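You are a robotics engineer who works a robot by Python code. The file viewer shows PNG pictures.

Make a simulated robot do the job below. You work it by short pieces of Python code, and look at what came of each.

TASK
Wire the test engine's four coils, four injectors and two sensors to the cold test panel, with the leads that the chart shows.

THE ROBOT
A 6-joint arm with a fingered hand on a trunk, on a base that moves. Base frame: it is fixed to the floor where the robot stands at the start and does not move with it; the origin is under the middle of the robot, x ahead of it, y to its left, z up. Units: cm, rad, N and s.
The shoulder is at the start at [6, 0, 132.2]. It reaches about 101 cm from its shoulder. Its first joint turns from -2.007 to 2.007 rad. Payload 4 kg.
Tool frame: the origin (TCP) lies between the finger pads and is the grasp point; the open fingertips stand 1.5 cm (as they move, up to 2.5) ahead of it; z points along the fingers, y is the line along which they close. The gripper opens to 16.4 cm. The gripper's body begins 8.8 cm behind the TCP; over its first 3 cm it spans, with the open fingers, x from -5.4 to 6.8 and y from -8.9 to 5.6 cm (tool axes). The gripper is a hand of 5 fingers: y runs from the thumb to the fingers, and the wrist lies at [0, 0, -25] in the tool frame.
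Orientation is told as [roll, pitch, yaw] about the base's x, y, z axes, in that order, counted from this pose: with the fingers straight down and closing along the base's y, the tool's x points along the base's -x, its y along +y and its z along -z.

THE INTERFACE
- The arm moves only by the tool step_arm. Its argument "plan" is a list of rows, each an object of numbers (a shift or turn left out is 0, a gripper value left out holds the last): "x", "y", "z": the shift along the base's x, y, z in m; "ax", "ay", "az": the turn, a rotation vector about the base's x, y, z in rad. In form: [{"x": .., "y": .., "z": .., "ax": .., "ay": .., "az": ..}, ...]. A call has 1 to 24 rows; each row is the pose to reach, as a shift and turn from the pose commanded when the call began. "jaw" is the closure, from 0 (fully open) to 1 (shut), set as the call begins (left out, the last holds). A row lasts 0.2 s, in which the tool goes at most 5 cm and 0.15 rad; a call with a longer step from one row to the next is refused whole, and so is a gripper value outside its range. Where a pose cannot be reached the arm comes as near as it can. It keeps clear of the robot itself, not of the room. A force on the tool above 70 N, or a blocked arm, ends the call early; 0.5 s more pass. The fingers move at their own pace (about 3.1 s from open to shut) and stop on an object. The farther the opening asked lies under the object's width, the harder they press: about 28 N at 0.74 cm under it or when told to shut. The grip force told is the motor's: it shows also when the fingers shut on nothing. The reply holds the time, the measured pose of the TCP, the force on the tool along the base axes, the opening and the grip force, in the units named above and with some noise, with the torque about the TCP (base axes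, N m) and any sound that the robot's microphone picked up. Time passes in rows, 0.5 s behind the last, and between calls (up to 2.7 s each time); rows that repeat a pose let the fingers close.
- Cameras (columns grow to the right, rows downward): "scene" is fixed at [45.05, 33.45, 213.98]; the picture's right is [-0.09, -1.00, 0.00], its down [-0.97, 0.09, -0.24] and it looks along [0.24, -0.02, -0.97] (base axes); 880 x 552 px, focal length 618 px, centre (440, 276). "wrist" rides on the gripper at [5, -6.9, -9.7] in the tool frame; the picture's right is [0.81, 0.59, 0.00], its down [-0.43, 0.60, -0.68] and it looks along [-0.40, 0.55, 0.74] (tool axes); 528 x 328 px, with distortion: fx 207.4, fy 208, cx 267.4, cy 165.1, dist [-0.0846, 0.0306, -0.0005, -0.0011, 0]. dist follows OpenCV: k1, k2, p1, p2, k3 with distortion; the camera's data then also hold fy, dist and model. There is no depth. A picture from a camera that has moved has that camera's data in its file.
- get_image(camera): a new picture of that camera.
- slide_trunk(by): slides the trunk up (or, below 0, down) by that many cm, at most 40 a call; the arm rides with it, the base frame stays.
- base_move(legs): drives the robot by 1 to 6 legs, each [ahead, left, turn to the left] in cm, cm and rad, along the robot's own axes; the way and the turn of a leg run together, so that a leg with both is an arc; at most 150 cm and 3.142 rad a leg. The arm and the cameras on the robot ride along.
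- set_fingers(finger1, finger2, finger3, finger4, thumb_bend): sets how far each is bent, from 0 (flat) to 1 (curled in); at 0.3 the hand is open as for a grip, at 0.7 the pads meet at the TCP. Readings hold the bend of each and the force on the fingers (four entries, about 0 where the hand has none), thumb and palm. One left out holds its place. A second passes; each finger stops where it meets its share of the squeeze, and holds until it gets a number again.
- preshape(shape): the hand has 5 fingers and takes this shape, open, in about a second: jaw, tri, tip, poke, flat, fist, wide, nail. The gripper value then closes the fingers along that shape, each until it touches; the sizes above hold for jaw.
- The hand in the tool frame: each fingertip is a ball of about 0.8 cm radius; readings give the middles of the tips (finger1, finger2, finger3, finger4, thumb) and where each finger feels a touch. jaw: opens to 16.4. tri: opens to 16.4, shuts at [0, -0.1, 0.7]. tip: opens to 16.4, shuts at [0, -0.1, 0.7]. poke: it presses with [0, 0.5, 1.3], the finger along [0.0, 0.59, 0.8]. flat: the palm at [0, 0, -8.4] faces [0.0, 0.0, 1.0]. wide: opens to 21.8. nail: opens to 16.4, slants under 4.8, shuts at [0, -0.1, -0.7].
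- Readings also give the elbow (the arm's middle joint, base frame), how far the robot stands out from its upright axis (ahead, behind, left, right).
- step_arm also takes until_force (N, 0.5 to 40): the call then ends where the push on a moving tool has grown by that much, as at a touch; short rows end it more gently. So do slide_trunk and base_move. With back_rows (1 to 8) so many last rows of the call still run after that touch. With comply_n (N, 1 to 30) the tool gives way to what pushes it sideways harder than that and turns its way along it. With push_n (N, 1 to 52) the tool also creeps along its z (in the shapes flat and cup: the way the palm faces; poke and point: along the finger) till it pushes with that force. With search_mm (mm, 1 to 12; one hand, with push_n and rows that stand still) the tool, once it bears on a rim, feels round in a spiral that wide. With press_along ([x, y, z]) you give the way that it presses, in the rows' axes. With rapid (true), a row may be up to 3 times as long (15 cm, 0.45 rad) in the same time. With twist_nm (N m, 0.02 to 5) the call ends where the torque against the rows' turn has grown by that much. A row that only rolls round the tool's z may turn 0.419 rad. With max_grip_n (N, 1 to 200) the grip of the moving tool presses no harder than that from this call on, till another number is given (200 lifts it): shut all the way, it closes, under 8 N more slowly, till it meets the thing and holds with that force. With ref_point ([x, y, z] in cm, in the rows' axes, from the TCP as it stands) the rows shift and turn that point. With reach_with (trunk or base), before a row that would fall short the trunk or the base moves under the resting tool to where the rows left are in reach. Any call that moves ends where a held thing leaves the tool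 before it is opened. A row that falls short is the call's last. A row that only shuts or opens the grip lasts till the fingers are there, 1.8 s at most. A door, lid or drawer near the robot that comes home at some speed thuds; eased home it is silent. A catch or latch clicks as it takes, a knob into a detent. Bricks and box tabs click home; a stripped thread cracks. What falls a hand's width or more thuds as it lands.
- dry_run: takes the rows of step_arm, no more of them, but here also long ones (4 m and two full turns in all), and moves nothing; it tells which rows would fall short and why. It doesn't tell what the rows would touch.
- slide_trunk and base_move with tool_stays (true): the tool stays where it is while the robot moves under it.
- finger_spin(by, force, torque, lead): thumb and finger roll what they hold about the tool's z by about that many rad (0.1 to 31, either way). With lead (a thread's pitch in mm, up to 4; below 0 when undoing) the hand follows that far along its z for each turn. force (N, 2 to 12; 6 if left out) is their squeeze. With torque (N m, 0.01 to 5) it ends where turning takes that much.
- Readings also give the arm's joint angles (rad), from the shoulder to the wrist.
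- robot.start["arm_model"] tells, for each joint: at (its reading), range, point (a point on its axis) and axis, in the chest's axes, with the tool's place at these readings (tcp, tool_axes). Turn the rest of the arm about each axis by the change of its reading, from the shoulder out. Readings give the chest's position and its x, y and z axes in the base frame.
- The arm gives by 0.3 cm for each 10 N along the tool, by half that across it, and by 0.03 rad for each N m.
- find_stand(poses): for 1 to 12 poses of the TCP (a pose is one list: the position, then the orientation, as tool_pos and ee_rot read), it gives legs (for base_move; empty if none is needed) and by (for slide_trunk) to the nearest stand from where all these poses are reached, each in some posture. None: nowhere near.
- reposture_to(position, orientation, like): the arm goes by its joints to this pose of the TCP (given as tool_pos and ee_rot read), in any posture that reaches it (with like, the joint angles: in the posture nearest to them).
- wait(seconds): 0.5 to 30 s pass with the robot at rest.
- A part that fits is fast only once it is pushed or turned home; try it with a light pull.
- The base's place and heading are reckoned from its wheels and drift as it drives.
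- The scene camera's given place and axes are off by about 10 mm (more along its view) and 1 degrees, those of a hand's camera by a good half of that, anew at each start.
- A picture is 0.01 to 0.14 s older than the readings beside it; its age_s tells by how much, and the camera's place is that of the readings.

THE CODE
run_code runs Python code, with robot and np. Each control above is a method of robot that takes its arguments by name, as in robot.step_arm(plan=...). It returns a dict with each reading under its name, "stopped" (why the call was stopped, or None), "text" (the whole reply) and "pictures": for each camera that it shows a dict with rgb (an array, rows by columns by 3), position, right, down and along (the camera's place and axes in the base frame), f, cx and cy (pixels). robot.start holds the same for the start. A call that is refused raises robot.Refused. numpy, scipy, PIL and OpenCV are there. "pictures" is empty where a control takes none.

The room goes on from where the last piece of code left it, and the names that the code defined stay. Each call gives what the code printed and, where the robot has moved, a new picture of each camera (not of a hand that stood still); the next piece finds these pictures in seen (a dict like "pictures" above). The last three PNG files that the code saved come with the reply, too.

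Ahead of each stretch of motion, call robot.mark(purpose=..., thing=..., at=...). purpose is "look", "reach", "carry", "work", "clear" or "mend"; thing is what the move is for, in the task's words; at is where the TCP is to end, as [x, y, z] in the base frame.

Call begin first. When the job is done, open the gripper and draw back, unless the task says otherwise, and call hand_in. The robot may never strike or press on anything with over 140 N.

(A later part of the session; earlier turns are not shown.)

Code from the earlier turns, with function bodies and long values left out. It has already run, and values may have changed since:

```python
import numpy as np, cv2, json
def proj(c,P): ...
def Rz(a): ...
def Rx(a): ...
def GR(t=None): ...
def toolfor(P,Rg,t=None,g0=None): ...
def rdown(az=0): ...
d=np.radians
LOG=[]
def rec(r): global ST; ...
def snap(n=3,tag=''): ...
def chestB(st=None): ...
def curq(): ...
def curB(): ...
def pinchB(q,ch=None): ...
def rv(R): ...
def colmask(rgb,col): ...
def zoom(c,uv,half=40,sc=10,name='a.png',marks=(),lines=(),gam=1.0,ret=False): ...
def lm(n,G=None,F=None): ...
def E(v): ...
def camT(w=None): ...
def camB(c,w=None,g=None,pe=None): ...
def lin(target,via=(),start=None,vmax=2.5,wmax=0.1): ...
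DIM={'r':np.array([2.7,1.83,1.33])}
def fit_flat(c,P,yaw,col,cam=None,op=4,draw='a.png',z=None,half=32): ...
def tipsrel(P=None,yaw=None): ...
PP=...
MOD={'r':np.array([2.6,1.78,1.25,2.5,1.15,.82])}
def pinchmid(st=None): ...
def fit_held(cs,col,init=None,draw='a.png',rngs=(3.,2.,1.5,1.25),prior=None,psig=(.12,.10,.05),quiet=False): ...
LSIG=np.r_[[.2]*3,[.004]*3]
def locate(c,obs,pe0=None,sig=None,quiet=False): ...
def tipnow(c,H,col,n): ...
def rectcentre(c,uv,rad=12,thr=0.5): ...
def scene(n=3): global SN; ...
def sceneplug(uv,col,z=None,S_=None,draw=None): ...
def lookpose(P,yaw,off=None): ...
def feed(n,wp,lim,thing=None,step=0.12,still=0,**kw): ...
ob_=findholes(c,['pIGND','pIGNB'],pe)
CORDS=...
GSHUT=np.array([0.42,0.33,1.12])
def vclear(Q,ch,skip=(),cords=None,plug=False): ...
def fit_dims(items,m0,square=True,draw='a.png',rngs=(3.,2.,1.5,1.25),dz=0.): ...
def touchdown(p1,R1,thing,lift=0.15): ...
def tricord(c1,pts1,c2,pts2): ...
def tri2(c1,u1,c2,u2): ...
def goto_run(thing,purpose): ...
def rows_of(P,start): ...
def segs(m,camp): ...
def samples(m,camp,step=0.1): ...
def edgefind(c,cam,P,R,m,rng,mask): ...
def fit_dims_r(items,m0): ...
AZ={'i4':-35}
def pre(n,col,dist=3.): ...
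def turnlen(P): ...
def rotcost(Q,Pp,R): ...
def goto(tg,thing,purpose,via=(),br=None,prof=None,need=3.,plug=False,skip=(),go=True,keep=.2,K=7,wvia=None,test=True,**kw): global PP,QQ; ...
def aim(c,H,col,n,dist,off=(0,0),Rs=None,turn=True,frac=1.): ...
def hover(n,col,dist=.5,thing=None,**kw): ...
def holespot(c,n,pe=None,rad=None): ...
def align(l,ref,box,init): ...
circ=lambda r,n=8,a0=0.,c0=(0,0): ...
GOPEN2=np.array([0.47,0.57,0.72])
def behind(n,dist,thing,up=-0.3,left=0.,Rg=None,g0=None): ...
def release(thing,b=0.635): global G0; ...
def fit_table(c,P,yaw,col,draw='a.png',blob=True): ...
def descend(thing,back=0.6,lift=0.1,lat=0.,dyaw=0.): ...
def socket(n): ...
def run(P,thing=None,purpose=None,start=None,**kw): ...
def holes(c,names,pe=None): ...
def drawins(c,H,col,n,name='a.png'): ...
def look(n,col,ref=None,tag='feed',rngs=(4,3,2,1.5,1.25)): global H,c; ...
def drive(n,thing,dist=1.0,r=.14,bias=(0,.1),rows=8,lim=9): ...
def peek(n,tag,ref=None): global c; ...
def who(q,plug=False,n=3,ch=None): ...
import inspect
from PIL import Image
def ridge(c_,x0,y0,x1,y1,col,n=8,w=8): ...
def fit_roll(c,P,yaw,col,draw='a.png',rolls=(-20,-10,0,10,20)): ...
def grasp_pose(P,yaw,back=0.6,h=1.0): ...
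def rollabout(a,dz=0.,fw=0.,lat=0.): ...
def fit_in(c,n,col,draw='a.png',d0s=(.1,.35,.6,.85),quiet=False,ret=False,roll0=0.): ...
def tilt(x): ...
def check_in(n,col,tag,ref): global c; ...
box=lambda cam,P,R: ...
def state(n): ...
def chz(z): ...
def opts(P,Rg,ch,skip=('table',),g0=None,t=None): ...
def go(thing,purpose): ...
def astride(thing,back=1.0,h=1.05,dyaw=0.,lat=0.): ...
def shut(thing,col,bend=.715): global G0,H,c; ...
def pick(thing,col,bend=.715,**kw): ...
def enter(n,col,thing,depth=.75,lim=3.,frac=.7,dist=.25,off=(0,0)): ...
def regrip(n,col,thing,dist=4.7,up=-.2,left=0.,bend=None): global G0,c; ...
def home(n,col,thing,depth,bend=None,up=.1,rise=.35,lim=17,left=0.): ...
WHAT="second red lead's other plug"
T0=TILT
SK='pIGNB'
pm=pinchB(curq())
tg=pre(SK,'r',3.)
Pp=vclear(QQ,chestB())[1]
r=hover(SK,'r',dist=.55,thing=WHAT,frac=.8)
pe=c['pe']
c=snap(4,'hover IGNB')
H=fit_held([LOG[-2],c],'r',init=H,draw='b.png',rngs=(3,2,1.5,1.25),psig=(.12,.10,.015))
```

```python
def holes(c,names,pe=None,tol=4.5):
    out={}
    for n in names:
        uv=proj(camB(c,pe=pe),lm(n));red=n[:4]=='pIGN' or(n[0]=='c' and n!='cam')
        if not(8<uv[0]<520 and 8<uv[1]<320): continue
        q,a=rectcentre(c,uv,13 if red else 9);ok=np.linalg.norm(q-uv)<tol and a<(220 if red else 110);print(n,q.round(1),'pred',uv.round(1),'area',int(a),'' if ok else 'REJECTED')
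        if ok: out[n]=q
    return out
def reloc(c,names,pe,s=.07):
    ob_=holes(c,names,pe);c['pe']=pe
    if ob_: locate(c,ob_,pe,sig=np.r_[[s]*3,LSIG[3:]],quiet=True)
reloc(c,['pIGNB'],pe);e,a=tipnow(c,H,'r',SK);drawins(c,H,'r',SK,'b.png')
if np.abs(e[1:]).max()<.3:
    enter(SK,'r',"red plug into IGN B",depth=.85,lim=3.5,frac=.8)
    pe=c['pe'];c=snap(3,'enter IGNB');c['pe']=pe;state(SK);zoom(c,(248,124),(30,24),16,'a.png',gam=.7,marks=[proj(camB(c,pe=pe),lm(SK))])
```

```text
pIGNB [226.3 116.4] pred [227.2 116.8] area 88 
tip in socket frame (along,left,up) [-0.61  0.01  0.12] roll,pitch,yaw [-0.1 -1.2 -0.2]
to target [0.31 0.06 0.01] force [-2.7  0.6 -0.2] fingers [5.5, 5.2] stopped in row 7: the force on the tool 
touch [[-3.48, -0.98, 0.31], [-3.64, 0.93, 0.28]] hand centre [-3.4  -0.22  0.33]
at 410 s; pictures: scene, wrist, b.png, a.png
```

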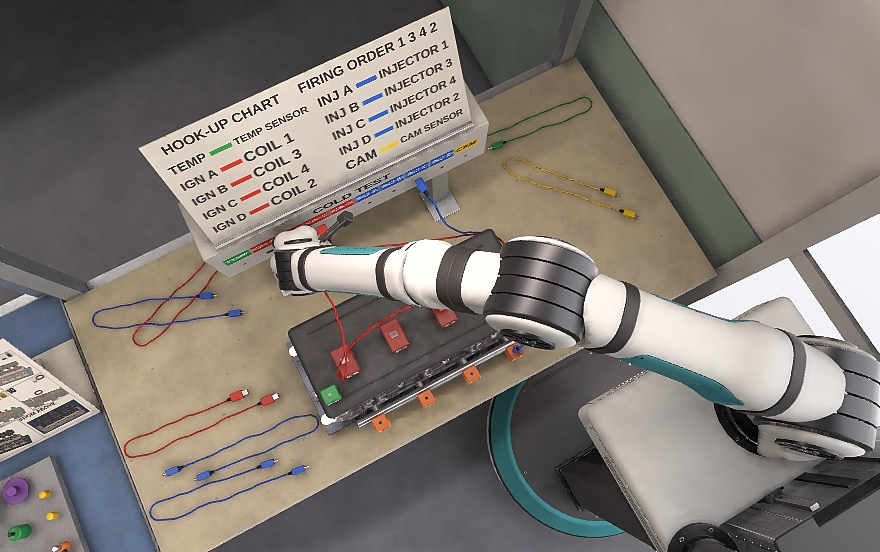

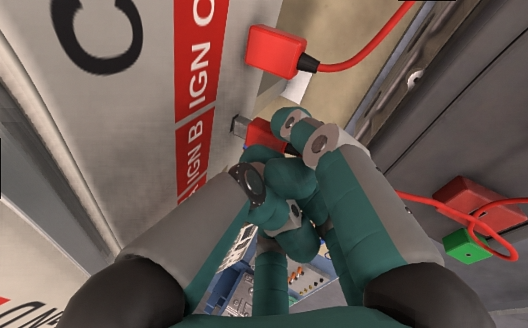

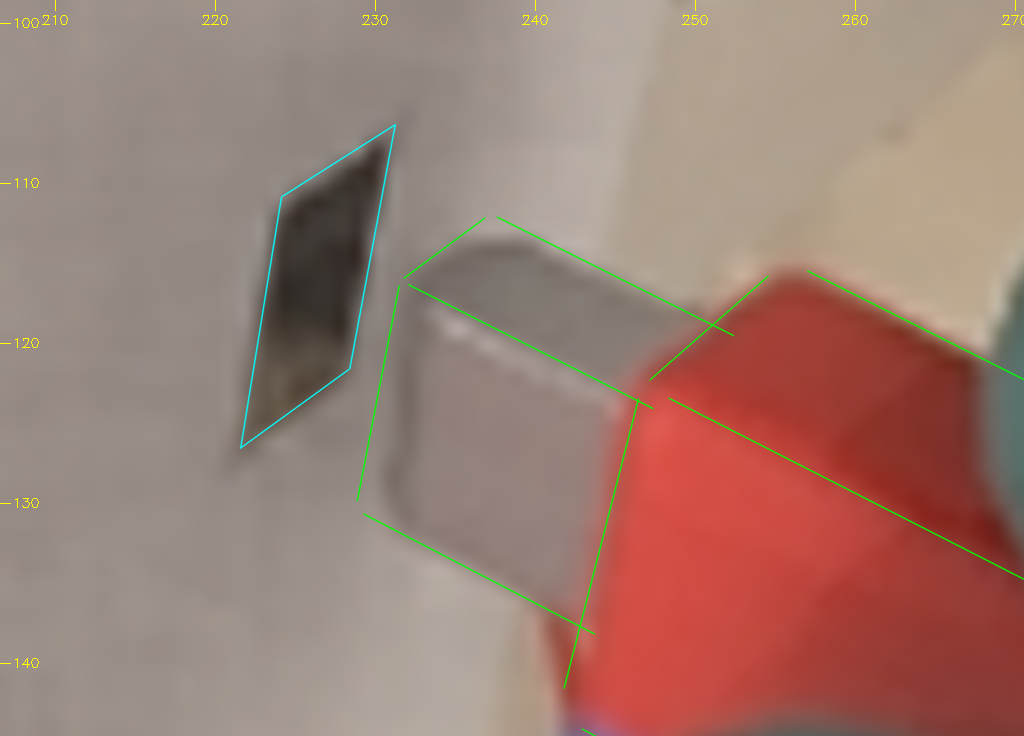

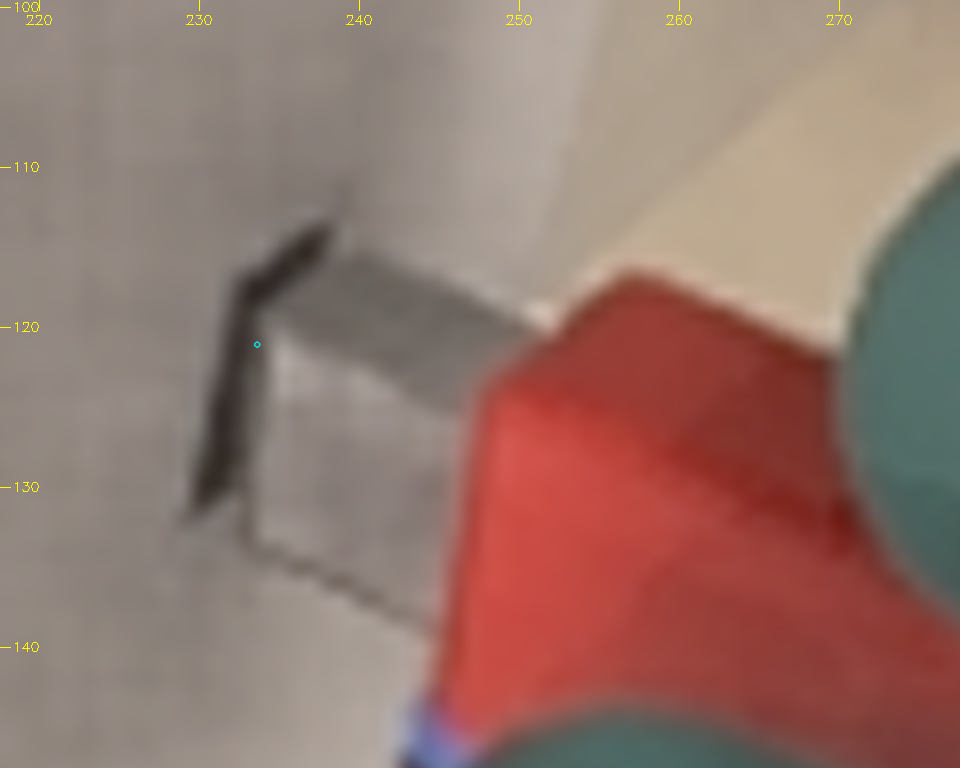

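```python
r=feed(SK,[(-.3,-.07,.1),(-.25,-.14,.24),(.85,-.14,.3)],4.,"red plug into IGN B",step=.15)
pe=c['pe'];c=snap(3,'enter IGNB 2');c['pe']=pe;state(SK);zoom(c,(248,124),(30,24),16,'a.png',gam=.7,marks=[proj(camB(c,pe=pe),lm(SK))])
```

```text
moved [ 0.37 -0.25  0.32] force [-1.6  0.1 -0.1] fingers 5.4 5.3 ['stopped in row 13: the force on the tool changed by as much as was asked; the commanded po']
touch [[-3.08, -1.26, 0.62], [-3.18, 0.7, 0.6]] hand centre [-3.   -0.43  0.64]
at 413 s; pictures: scene, wrist, a.png
```

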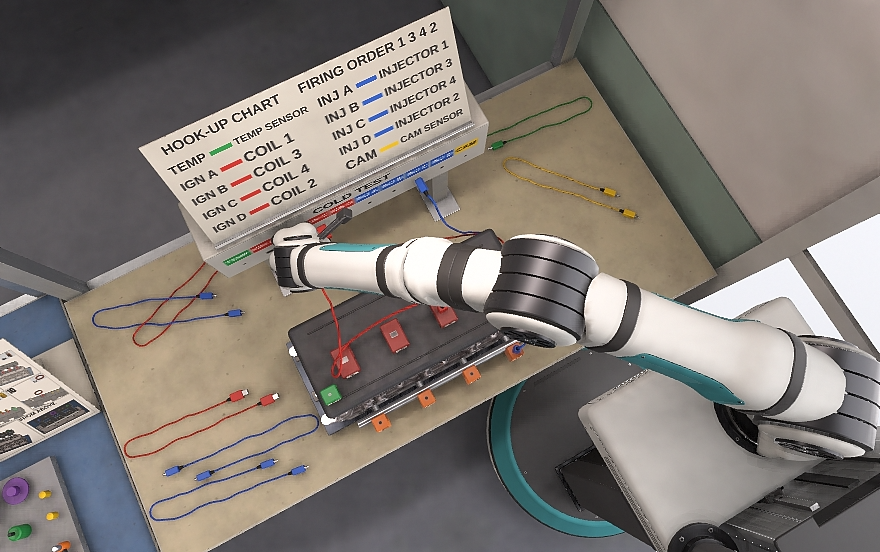

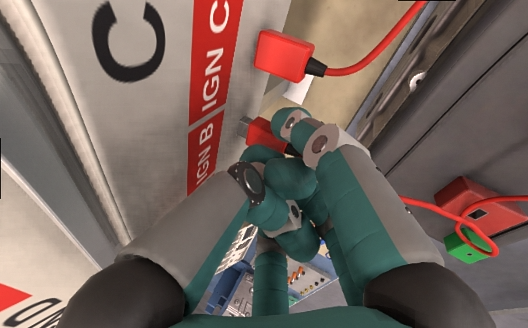

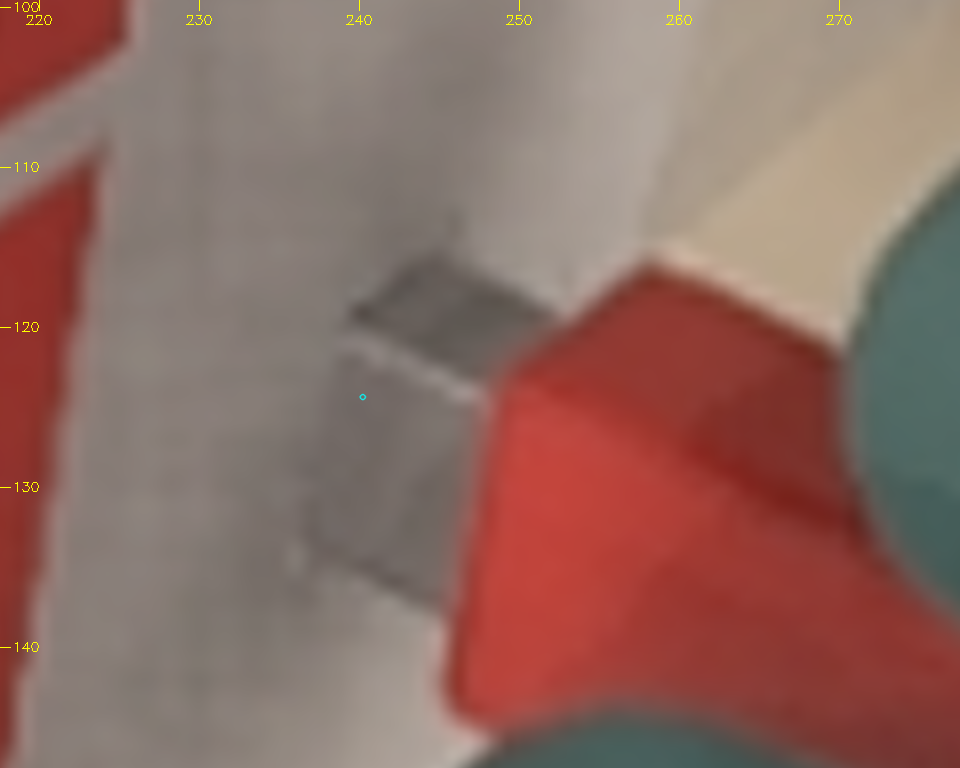

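```python
BIAS=0.3
r=feed(SK,[(.2,.05,0.),(.65,.07,.03)],5.5,"red plug into IGN B",step=.13)
pe=c['pe'];c=snap(3,'feed IGNB');c['pe']=pe;state(SK);zoom(c,(252,124),(30,24),16,'b.png',gam=.7,marks=[proj(camB(c,pe=pe),lm(SK))])
```

```text
moved [ 0.64  0.13 -0.1 ] force [-6.9 -0.9  0.7] fingers 6.4 6.2 []
touch [[-2.64, -1.03, 0.22], [-2.77, 0.81, 0.38]] hand centre [-2.37 -0.27  0.51]
at 415 s; pictures: scene, wrist, b.png
```

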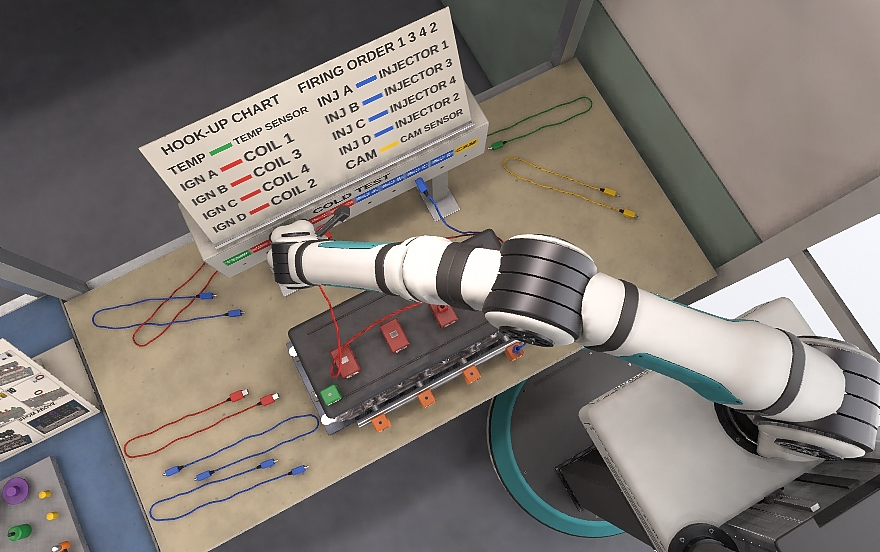

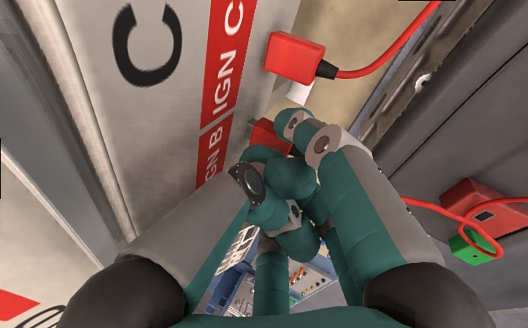

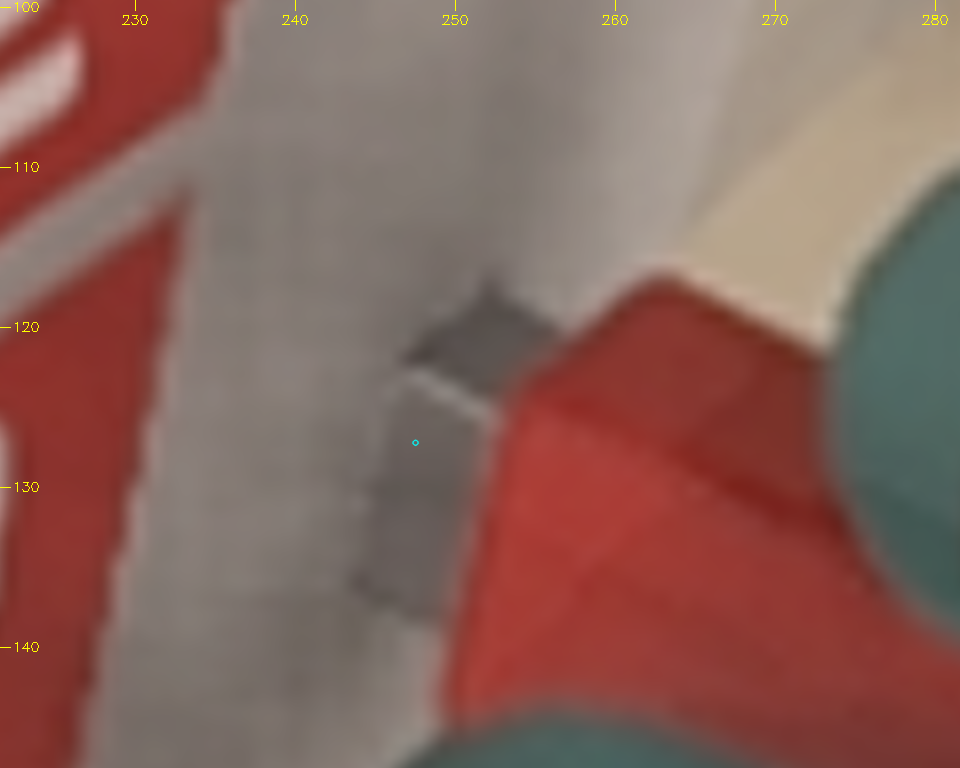

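```python
TILT=d(35)
q=regrip(SK,'r',"rear of the red plug in IGN B",dist=4.8,up=-.02,left=-.1)
x=fit_in(c,SK,'r',d0s=(.4,.6,.8),draw='b.png')
if x[0]>.4:
    ok=home(SK,'r',"red plug home in IGN B",.62,up=.3,left=-.1)
    pe=c['pe'];c=snap(3,'home IGNB');c['pe']=pe;x=fit_in(c,SK,'r',d0s=(.6,.9,1.2));state(SK)
```

```text
tips f1,f3,f2 (along,left,up) [[-4.67, -2.44, 0.07], [-4.76, 2.16, 0.09], [-4.33, -0.18, 2.51]]
behind pIGNB depth 0.62 roll,pitch,yaw [2.2 2.3 2.3] off [ 0.02 -0.01] pinch on plug [-2.78  0.03 -0.13] score 73
tips f1,f3,f2 (along,left,up) [[-4.34, -1.14, 0.27], [-4.44, 0.98, 0.35], [-4.27, -0.16, 2.47]]
[0.2, 0.1]
gap 0.30 rest 0.60 -0.01 -0.01
moved [1.12 0.02 0.09] force [-3.8  0.9 -2. ] fingers 0.9 2.3 ['heard: snap', 'stopped in row 15: the force on the tool changed by as much as was asked; the commanded po']
home IGNB depth 1.15 roll,pitch,yaw [ 2.2  0.3 -0.4] off [0.04 0.03] pinch on plug [-1.63 -0.07  0.29] score 55
touch [[-2.66, -0.96, 0.3], [-2.89, 0.9, 0.23]] hand centre [-3.15 -0.22 -0.05]
at 421 s; pictures: scene, wrist, b.png, a.png
```

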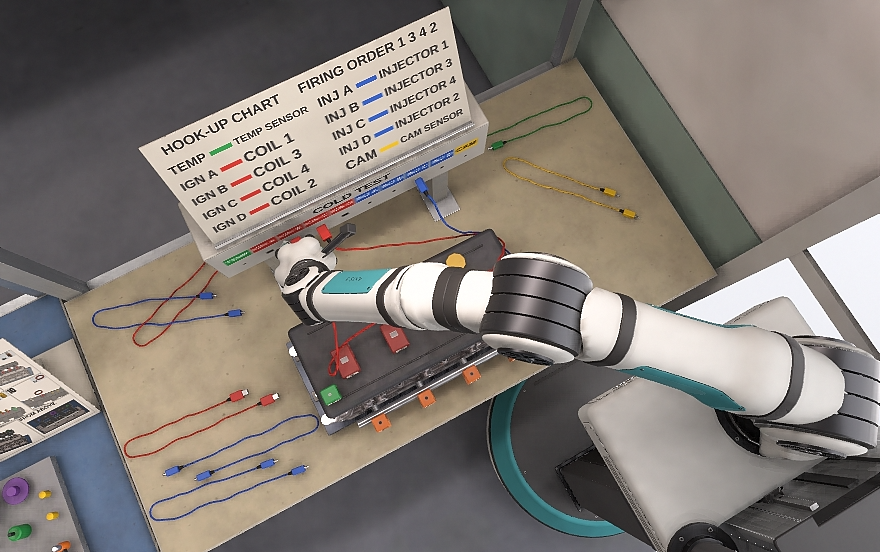

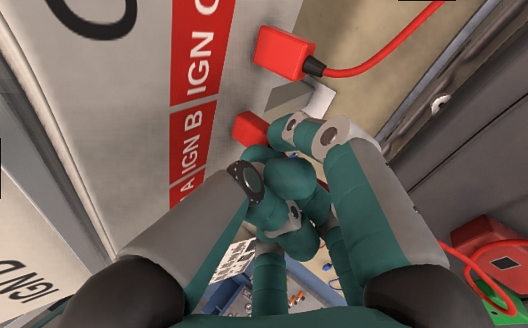

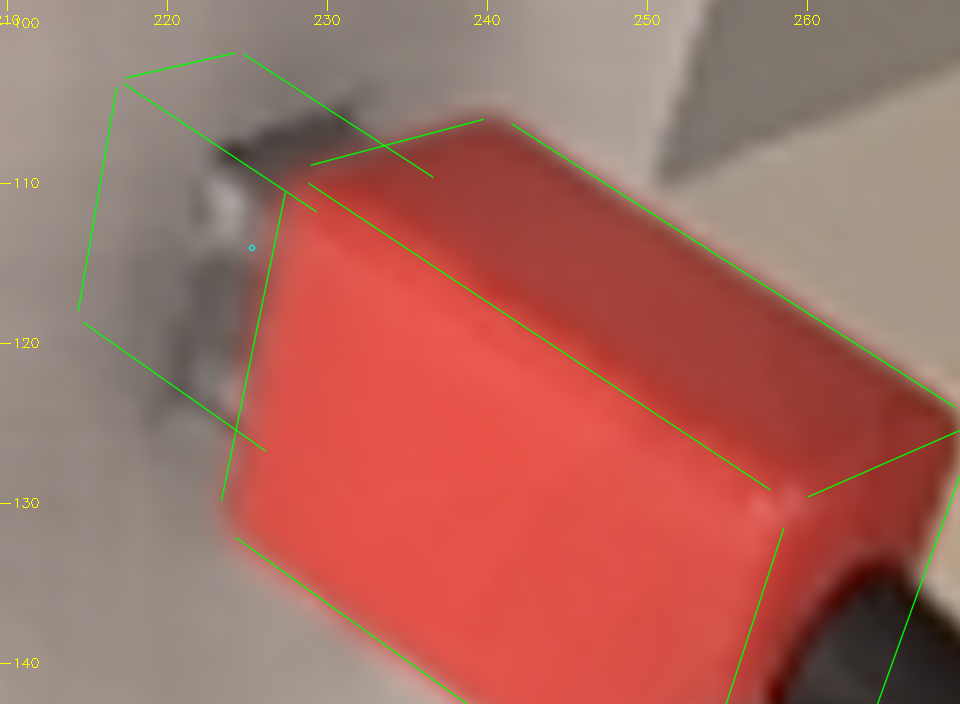

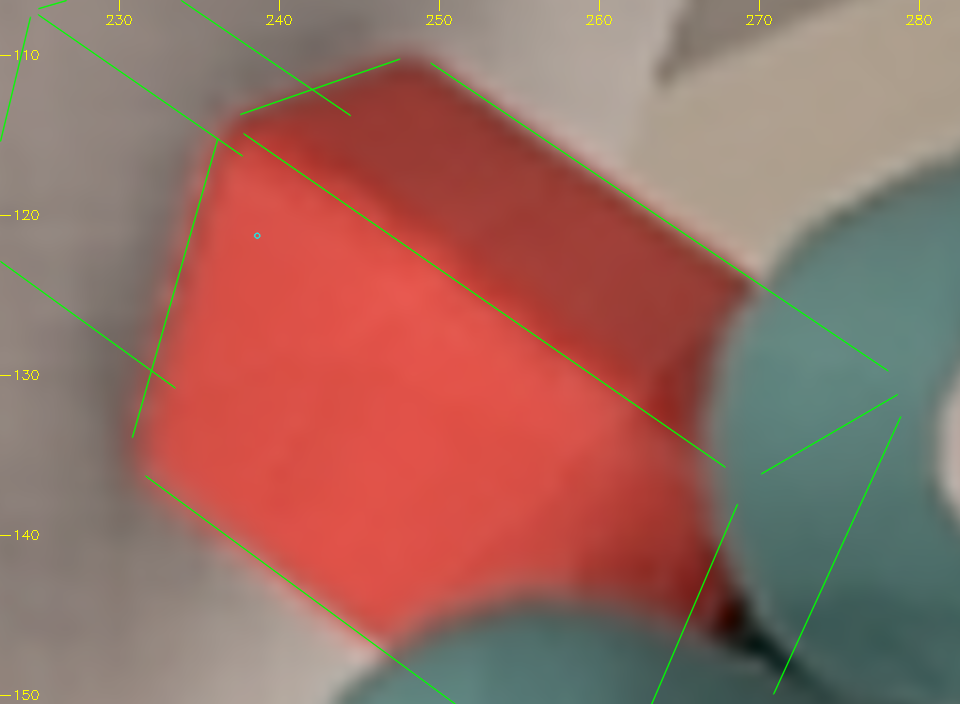

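```python
release("red plug in IGN B",.635);print(ST['bend']);TILT=T0
CORDS['C3']=np.array([[74.2,2.8,96.5],[74.2,2.8,101.5],[75,5,103],[77,12,99],[76,22,97],[72,26,99],[76,25,99],[82,22,100],[89,21.7,104.5],[97.5,21.7,105]])
SN=scene();Y1=sceneplug((610,192),'y');Y2=sceneplug((629,213),'y')
for z in(145,138):
    ch=chz(z);print(z)
    for az in list(range(-100,1,20))+list(range(20,181,20)):
        o=opts(lm('cam')+[0,0,3.2],rdown(d(az)),ch,('cam',),g0=GSHUT)
        if o: print(az,o)
    print('pCAM',[(roll,opts(lm('pCAM')-[3,0,0],Rx(d(roll)),ch,('panel',))) for roll in(0,-20,20)])
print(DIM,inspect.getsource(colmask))
```

```text
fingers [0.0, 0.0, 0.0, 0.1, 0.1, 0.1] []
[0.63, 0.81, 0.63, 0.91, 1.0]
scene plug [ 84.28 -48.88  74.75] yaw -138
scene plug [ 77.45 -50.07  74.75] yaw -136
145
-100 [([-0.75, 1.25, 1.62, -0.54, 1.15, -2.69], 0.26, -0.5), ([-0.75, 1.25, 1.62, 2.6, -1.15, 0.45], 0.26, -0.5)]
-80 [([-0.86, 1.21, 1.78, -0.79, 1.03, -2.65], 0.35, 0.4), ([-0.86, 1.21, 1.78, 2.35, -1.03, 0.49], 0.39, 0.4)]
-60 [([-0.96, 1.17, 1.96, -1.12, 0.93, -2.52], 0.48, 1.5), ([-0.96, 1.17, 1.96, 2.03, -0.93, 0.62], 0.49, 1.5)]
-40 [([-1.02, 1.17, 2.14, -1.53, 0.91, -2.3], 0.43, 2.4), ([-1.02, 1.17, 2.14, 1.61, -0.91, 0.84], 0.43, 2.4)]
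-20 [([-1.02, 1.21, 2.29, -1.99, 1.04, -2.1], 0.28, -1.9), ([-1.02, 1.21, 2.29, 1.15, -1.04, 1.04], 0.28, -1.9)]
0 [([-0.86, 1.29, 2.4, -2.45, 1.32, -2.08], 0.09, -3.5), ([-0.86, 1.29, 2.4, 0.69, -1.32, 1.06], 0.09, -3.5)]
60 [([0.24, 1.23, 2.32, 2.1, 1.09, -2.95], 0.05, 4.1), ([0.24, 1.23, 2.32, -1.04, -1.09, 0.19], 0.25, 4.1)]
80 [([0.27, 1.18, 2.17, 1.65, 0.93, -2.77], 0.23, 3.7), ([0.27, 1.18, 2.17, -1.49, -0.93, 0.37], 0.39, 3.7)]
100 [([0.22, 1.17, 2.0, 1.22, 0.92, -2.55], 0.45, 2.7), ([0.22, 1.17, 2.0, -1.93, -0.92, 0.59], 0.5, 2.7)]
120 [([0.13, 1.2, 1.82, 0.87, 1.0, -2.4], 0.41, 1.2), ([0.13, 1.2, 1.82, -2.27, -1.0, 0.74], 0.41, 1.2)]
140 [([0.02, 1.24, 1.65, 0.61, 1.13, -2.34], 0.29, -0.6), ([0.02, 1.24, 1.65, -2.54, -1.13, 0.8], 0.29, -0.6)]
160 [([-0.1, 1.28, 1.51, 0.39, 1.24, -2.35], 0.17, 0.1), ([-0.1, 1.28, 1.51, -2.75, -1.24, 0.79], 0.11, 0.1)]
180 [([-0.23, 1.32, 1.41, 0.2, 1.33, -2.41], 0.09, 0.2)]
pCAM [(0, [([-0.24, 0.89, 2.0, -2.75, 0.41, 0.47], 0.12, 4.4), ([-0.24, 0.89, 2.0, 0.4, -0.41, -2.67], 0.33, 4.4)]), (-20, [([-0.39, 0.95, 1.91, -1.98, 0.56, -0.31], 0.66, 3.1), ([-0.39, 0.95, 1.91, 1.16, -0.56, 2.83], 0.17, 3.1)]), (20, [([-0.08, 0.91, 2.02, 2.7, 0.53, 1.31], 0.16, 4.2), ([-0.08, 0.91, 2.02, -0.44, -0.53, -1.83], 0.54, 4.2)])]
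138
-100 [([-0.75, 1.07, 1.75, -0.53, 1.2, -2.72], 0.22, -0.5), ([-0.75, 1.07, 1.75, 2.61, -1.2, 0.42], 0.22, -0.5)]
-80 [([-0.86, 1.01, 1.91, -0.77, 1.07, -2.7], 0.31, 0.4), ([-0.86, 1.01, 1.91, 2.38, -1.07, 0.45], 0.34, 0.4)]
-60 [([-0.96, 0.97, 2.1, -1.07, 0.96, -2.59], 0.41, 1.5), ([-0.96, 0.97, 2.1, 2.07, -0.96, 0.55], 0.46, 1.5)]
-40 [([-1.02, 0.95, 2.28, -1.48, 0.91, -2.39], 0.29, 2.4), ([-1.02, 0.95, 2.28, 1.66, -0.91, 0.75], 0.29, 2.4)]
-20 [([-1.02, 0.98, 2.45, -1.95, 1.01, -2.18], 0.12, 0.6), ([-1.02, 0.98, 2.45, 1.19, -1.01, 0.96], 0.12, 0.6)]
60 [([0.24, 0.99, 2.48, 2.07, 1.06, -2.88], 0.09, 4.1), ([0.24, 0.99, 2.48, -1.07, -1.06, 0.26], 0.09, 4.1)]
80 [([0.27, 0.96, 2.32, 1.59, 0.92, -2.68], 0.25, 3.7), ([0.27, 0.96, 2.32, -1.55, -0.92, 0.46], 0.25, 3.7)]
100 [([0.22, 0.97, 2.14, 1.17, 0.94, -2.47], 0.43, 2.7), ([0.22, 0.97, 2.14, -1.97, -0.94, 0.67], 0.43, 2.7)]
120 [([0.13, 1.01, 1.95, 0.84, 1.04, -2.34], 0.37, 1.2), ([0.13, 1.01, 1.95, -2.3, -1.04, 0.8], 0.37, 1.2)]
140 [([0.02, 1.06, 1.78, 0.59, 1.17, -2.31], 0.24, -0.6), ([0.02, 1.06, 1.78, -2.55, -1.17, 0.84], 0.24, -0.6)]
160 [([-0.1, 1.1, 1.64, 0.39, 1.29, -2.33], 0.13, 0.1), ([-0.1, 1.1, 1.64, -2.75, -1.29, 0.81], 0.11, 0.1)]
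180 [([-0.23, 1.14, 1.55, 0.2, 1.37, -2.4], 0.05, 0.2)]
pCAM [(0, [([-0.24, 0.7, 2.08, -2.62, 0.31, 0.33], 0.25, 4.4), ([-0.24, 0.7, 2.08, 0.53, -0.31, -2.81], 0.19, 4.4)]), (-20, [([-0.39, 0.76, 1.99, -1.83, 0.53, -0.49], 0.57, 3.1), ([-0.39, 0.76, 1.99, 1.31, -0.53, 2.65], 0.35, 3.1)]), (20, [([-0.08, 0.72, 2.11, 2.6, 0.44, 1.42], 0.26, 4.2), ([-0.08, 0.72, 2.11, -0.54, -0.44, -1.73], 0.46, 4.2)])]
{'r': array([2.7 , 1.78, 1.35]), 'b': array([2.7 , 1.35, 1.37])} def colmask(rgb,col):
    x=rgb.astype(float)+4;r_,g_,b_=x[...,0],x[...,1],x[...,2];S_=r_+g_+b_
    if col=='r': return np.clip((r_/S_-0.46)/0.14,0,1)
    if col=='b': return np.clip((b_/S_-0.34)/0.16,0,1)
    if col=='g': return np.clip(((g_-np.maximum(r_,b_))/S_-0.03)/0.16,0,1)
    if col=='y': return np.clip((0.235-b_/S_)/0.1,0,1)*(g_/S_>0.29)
at 422 s; pictures: scene, wrist
```

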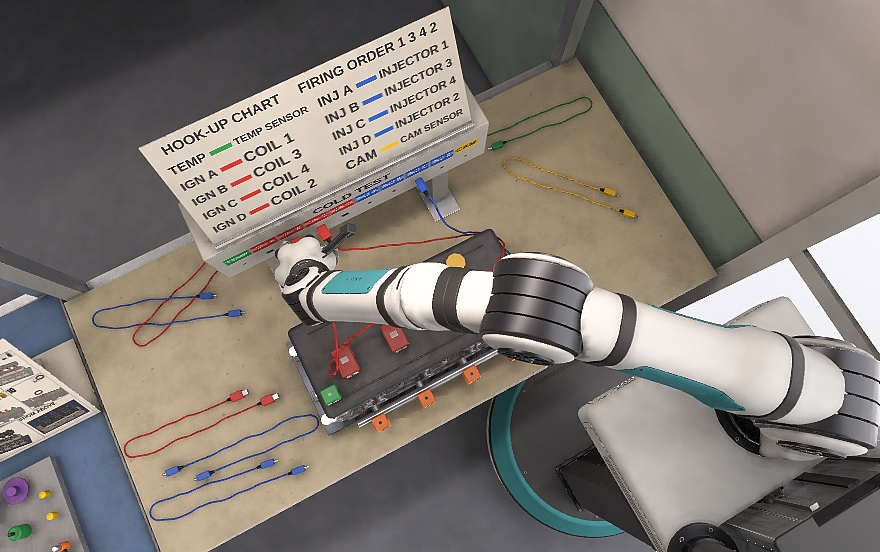

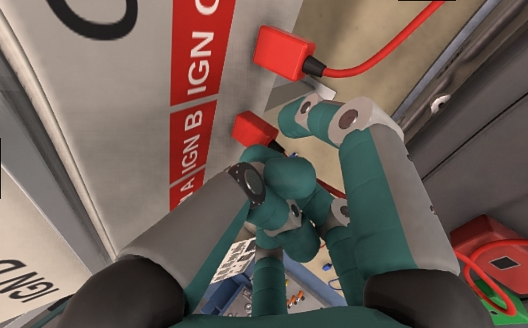

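```python
WHAT="yellow lead's first plug";G0=GOPEN2.copy();pm=pinchB(curq());PLUG,PYAW=Y2
tg=toolfor(*lookpose(PLUG,PYAW,off=(-4.8,0,4.8)))
goto(tg,WHAT,"reach",via=[pm+[-1,0,4],(89,8,116),(84,-25,112),(82,-43,93)],br=0,keep=.3,prof=[(.1,.01)],K=8,vmax=4.5,wmax=.13,need=4.,test=False)
print(QQ[::16].round(2),len(PP))
```

```text
min clear 0.94 at 0 (sphere 11), margin 0.45, min|j6| 0.52, rows 24
[94, 22, 105]:0.9 [91, 19, 112]:3.3 [89, 8, 116]:5.5 [87, -5, 115]:7.2 [85, -19, 113]:7.6 [84, -30, 109]:7.6 [83, -39, 100]:8.0 [82, -44, 90]:8.1 [81, -47, 80]:4.8
[-0.82  1.18  1.24 -1.03  0.52 -0.8 ] -> [ 0.21  1.74  0.95 -0.64  0.96  0.18] turn [2.37, 2.37]
[[-0.82  1.18  1.24 -1.03  0.52 -0.8 ]
 [-0.82  0.89  1.51 -0.89  0.79 -0.53]
 [-0.61  0.73  1.85 -0.89  0.84 -0.24]
 [-0.26  0.79  1.94 -0.93  0.82 -0.02]
 [ 0.05  1.21  1.6  -0.88  0.83  0.13]
 [ 0.21  1.74  0.95 -0.64  0.96  0.18]] 23
at 422 s; pictures: none, as the robot has not moved
```

```python
r=go(WHAT,"reach")
c=snap(5,'look Y2');SN=scene()
DIM['y']=np.array([2.7,1.35,1.37]);DIM['g']=DIM['y'].copy()
Pa,ya=fit_flat(c,*Y2,'y',draw=None)
Image.fromarray((255*(c['rgb']/255.)**.7).astype(np.uint8)).resize((1320,820),Image.LANCZOS).save('w.png')
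my,ps=fit_dims([(c,Pa,ya)],np.array([2.77,1.37,1.37,2.75,.35]),dz=.1)
```

```text
at [ 0.21  1.73  0.96 -0.65  0.97  0.18] off [-0.01 -0.21  0.08] fingers 0.0 0.0 []
flat fit [ 77.44 -50.33  74.59] yaw -140.1 n 75 med 0.13
dims [ 2.74  1.34  1.34  2.68 -0.   -1.  ] poses [([77.44, -50.24], -139.5)] med 0.07
at 428 s; pictures: scene, wrist, w.png, a.png
```

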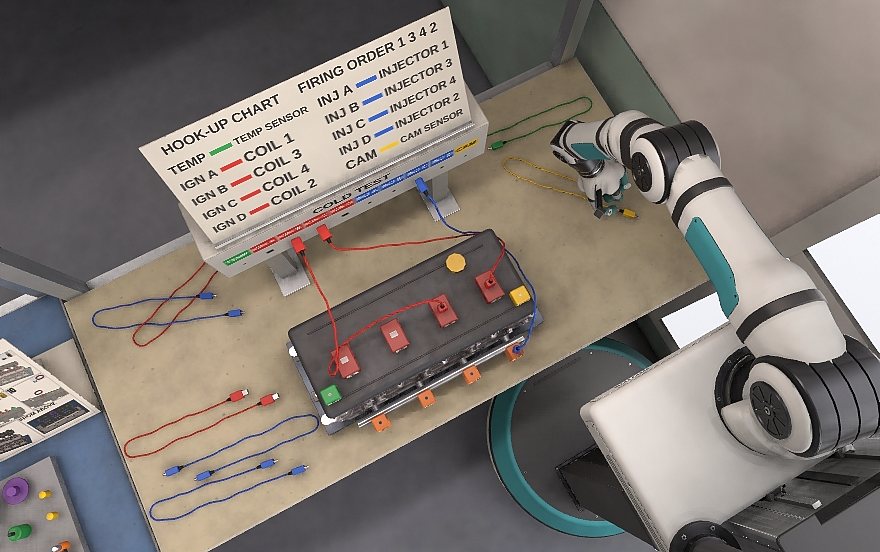

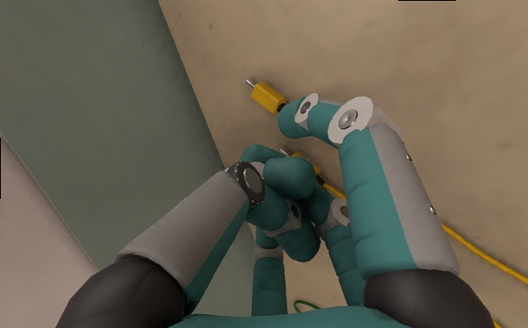

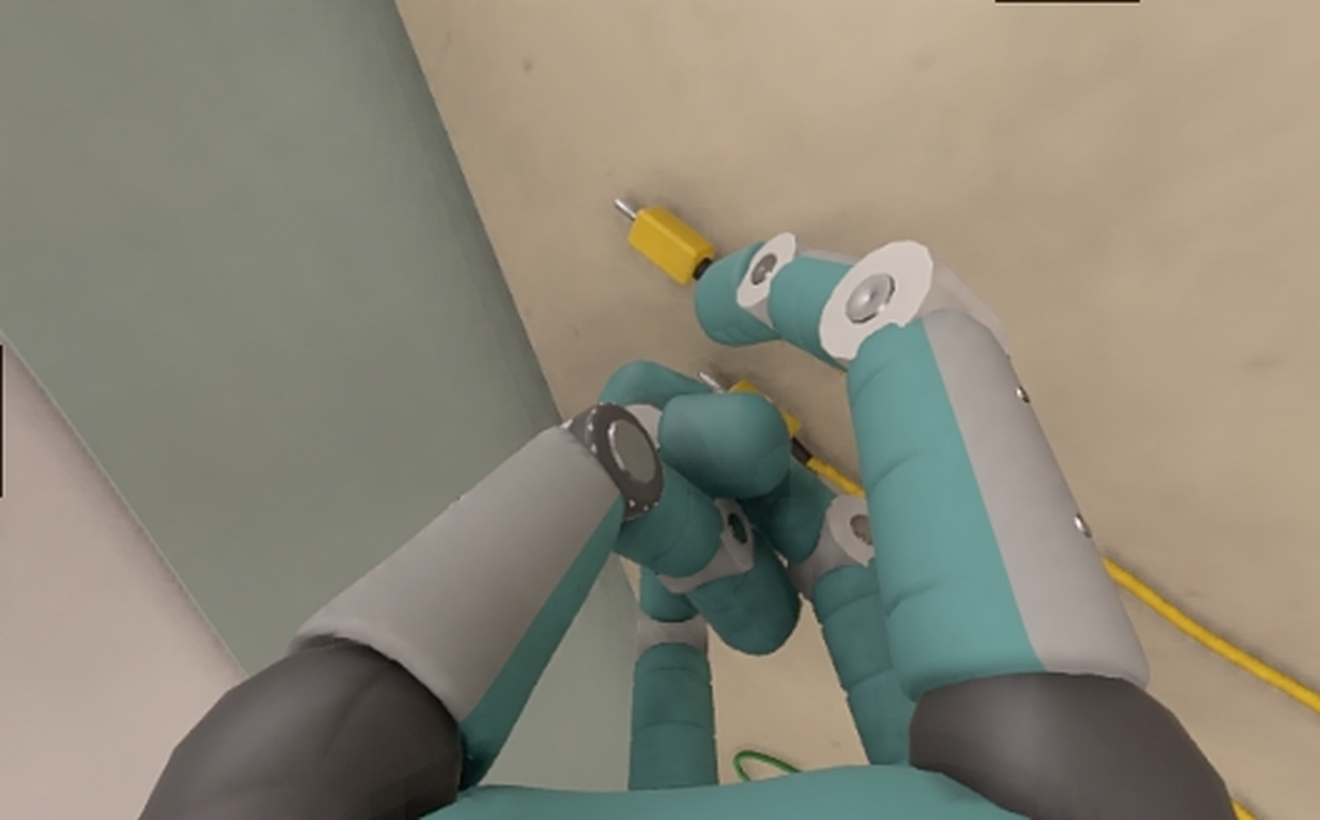

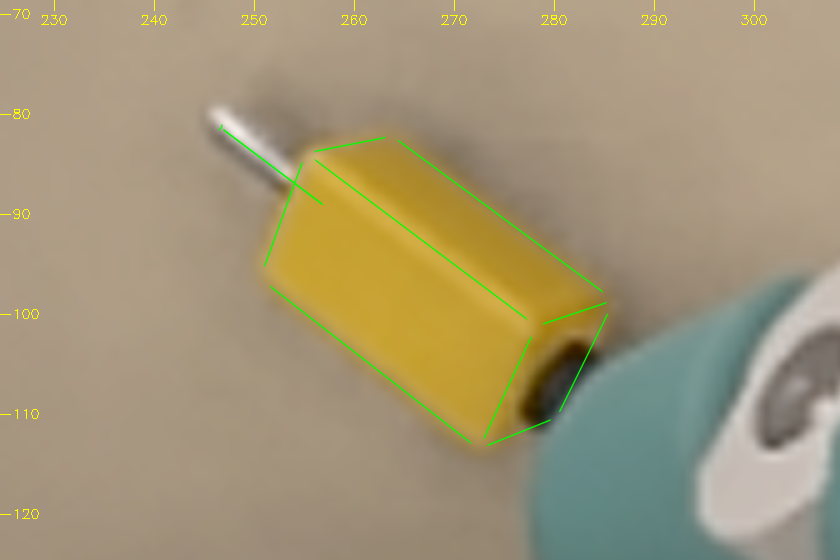

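```python
MOD['y']=np.array([2.77,1.37,1.37,2.8,.35,-1]);MOD['g']=MOD['y'].copy()
def astride(thing,back=1.0,h=1.12,dyaw=0.,lat=0.):
    yw=PYAW+dyaw;Pc=PLUG+Rz(yw)@[0,lat,0];tg=grasp_pose(Pc,yw,back,h=h);p1,R1=tg
    r=run(lin(tg,via=[p1+Rz(yw)@[-0.6,0,1.5]],vmax=1.8),thing,"reach");q=tipsrel()
    for k in range(2):
        m=q.mean(0);e=np.array([-back-m[0],lat-m[1],h-m[2]]);touch=max(ST['finger forces'][0],ST['finger forces'][2])>.35
        if abs(e[0])<.35 and abs(e[1])<.28 and -.13<e[2]<.22 and not touch: return q
        e[2]=.12 if touch else e[2]*.7
        p,R=curB();r=run([(p+Rz(yw)@np.clip(e,-.5,.5),R)],thing,"reach");q=tipsrel()
    return q
PLUG,PYAW=fit_table(c,Pa,ya,'y',blob=False,draw=None)
pick(WHAT,'y',back=1.0,h=1.08)
```

```text
table fit [ 77.46 -50.2 ] yaw -139.3 n 118 med 0.22
tips f1,f3 (fwd,left,above table) [[-1.05, -2.29, 1.0], [-1.07, 2.0, 1.0]]
bend [0.66, 0.66] fingers [5.2, 0.1, 5.2, 0.1]
tips f1,f3 (fwd,left,above table) [[-0.53, -1.39, 1.08], [-0.52, 1.14, 1.15]]
held: centre [ 0.85  0.07 -0.56] roll,pitch,yaw [ 6.  -1.6  0.9] sd [2.4 2.1 1.5] tip [ 3.64  0.12 -0.48] score 30
at 431 s; pictures: scene, wrist, a.png
```

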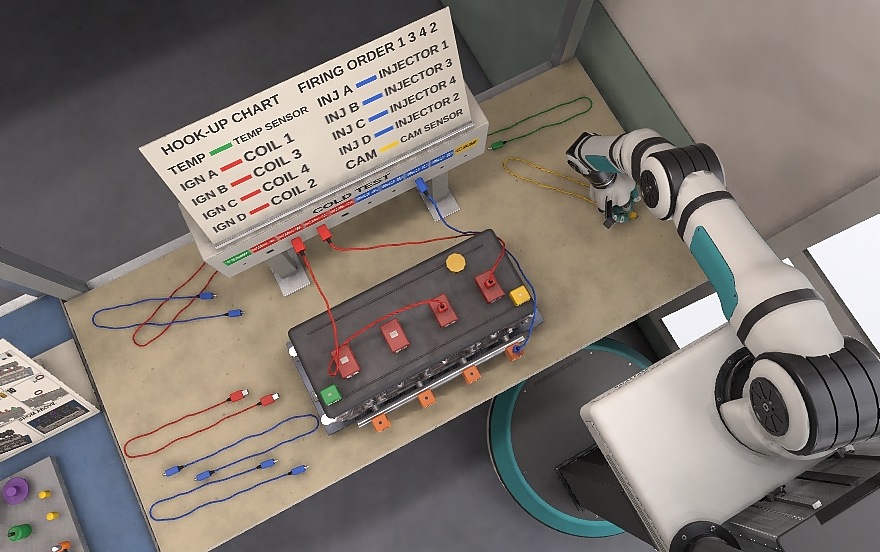

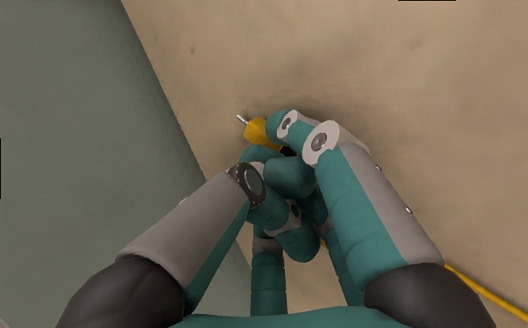

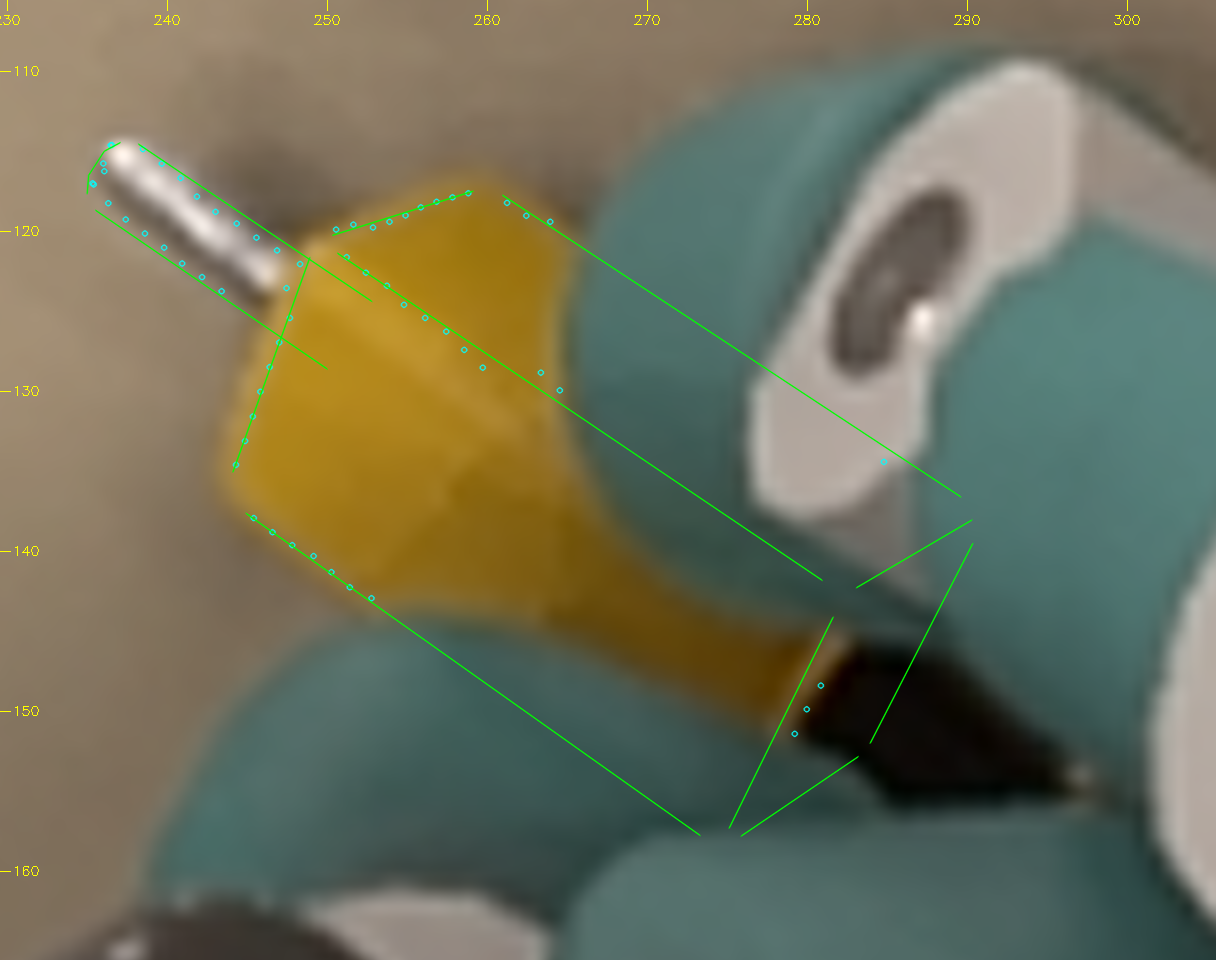

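```python
BIAS=0.;LAT0=.2
def held(cs,col,init=None,draw=None,rngs=(4,3,2,1.5,1.25)):
    cs=cs if isinstance(cs,list) else [cs];ct=camT()['position'];Gr=GR();mid=np.mean([pinchmid(c_['st']) for c_ in cs],0)
    if init is not None:
        k=((mid-ct)@Gr[:,1])/((init[0]-ct)@Gr[:,1]);init=(ct+(init[0]-ct)*k,init[1])
    Pp,Rp=fit_held(cs,col,init=init,draw=draw,rngs=rngs,psig=(.12,.10,.012),quiet=True)
    k=((mid-ct)@Gr[:,1]+LAT0)/((Pp-ct)@Gr[:,1]);Pp=ct+(Pp-ct)*k
    print('held: centre',((Pp-mid)@Gr).round(2),'roll,pitch,yaw',np.degrees(rv(Gr.T@Rp)).round(1),'tip',((Pp+Rp[:,0]*MOD[col][3]-mid)@Gr).round(2));return Pp,Rp
H=held(c,'y',H)
SK='cam';AZ['cam']=-45;pm=pinchB(curq());tg=pre(SK,'y',3.)
goto(tg,WHAT,"carry",via=[pm+[.5,.8,6],(76,-42,98),(72,-26,111),(69.5,-14,109.5)],br=1,keep=.4,prof=[(.1,.01),(.88,.98)],plug=True,K=8,vmax=4.,wmax=.13,need=3.,test=False)
print(QQ[::16].round(2),len(PP))
```

```text
held: centre [ 0.91  0.2  -0.73] roll,pitch,yaw [ 6.1 -2.1  0.1] tip [ 3.71  0.2  -0.62]
min clear 0.22 at 0 (sphere 4), margin 0.14, min|j6| 0.00, rows 20
[78, -50, 75]:0.2 [78, -49, 82]:3.3 [77, -46, 90]:10.2 [76, -42, 98]:14.6 [75, -37, 104]:14.2 [75, -28, 109]:11.6 [72, -20, 110]:8.2 [70, -14, 109]:5.3 [69, -12, 103]:3.2
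[ 0.28  1.87  0.82 -0.64  0.96  0.17] -> [-1.02  1.06  2.15  1.77 -0.91  0.72] turn [2.24, 2.05]
[[ 0.28  1.87  0.82 -0.64  0.96  0.17]
 [ 0.42  1.32  1.56 -0.38  0.44  0.2 ]
 [ 0.38  0.86  2.17  0.33 -0.03 -0.14]
 [-0.13  0.61  2.42  1.37 -0.38 -0.35]
 [-0.73  0.67  2.39  1.78 -0.68  0.1 ]
 [-1.02  1.06  2.15  1.77 -0.91  0.72]] 21
at 431 s; pictures: none, as the robot has not moved
```

```python
r=go(WHAT,"carry")
c=snap(4,'pre cam');H=held(c,'y',H);ob_=holes(c,['cam']);locate(c,ob_);tipnow(c,H,'y',SK);drawins(c,H,'y',SK)
```

```text
!! would fall short: row 9, 10, 11, 12, 13, 14, 15, 16, 17, 18, 19, 20, 21 (row 9: the arm can't take that pose from this posture; short by 1.7 cm and 0.052 rad; another posture of the arm reaches the last pose; with reach_with the robot looks for a place from which the rows are in reach)
held: centre [ 0.91  0.2  -0.72] roll,pitch,yaw [ 6.1 -2.   0.1] tip [ 3.71  0.2  -0.63]
cam [171.  201.8] pred [172.6 205.2] area 181 REJECTED
Traceback (most recent call last):
  File "code281", line 2, in <module>
    c=snap(4,'pre cam');H=held(c,'y',H);ob_=holes(c,['cam']);locate(c,ob_);tipnow(c,H,'y',SK);drawins(c,H,'y',SK)
                                                             ~~~~~~^^^^^^^
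  File "code53", line 5, in locate
    o=least_squares(lambda x:np.r_[(proj(camB(c,pe=x),X)-Y).ravel()/.3,(x-pe0)/sig],pe0);c['pe']=o.x;c['obs']=obs
  File "code53", line 5, in <lambda>
    o=least_squares(lambda x:np.r_[(proj(camB(c,pe=x),X)-Y).ravel()/.3,(x-pe0)/sig],pe0);c['pe']=o.x;c['obs']=obs
                                    ~~~~^^^^^^^^^^^^^^^^
  File "code3", line 13, in proj
    P=np.asarray(P,float); q=(P-c['position'])@camR(c)
                              ~^~~~~~~~~~~~~~
ValueError: operands could not be broadcast together with shapes (0,) (3,)
at 431 s; pictures: scene, wrist
```

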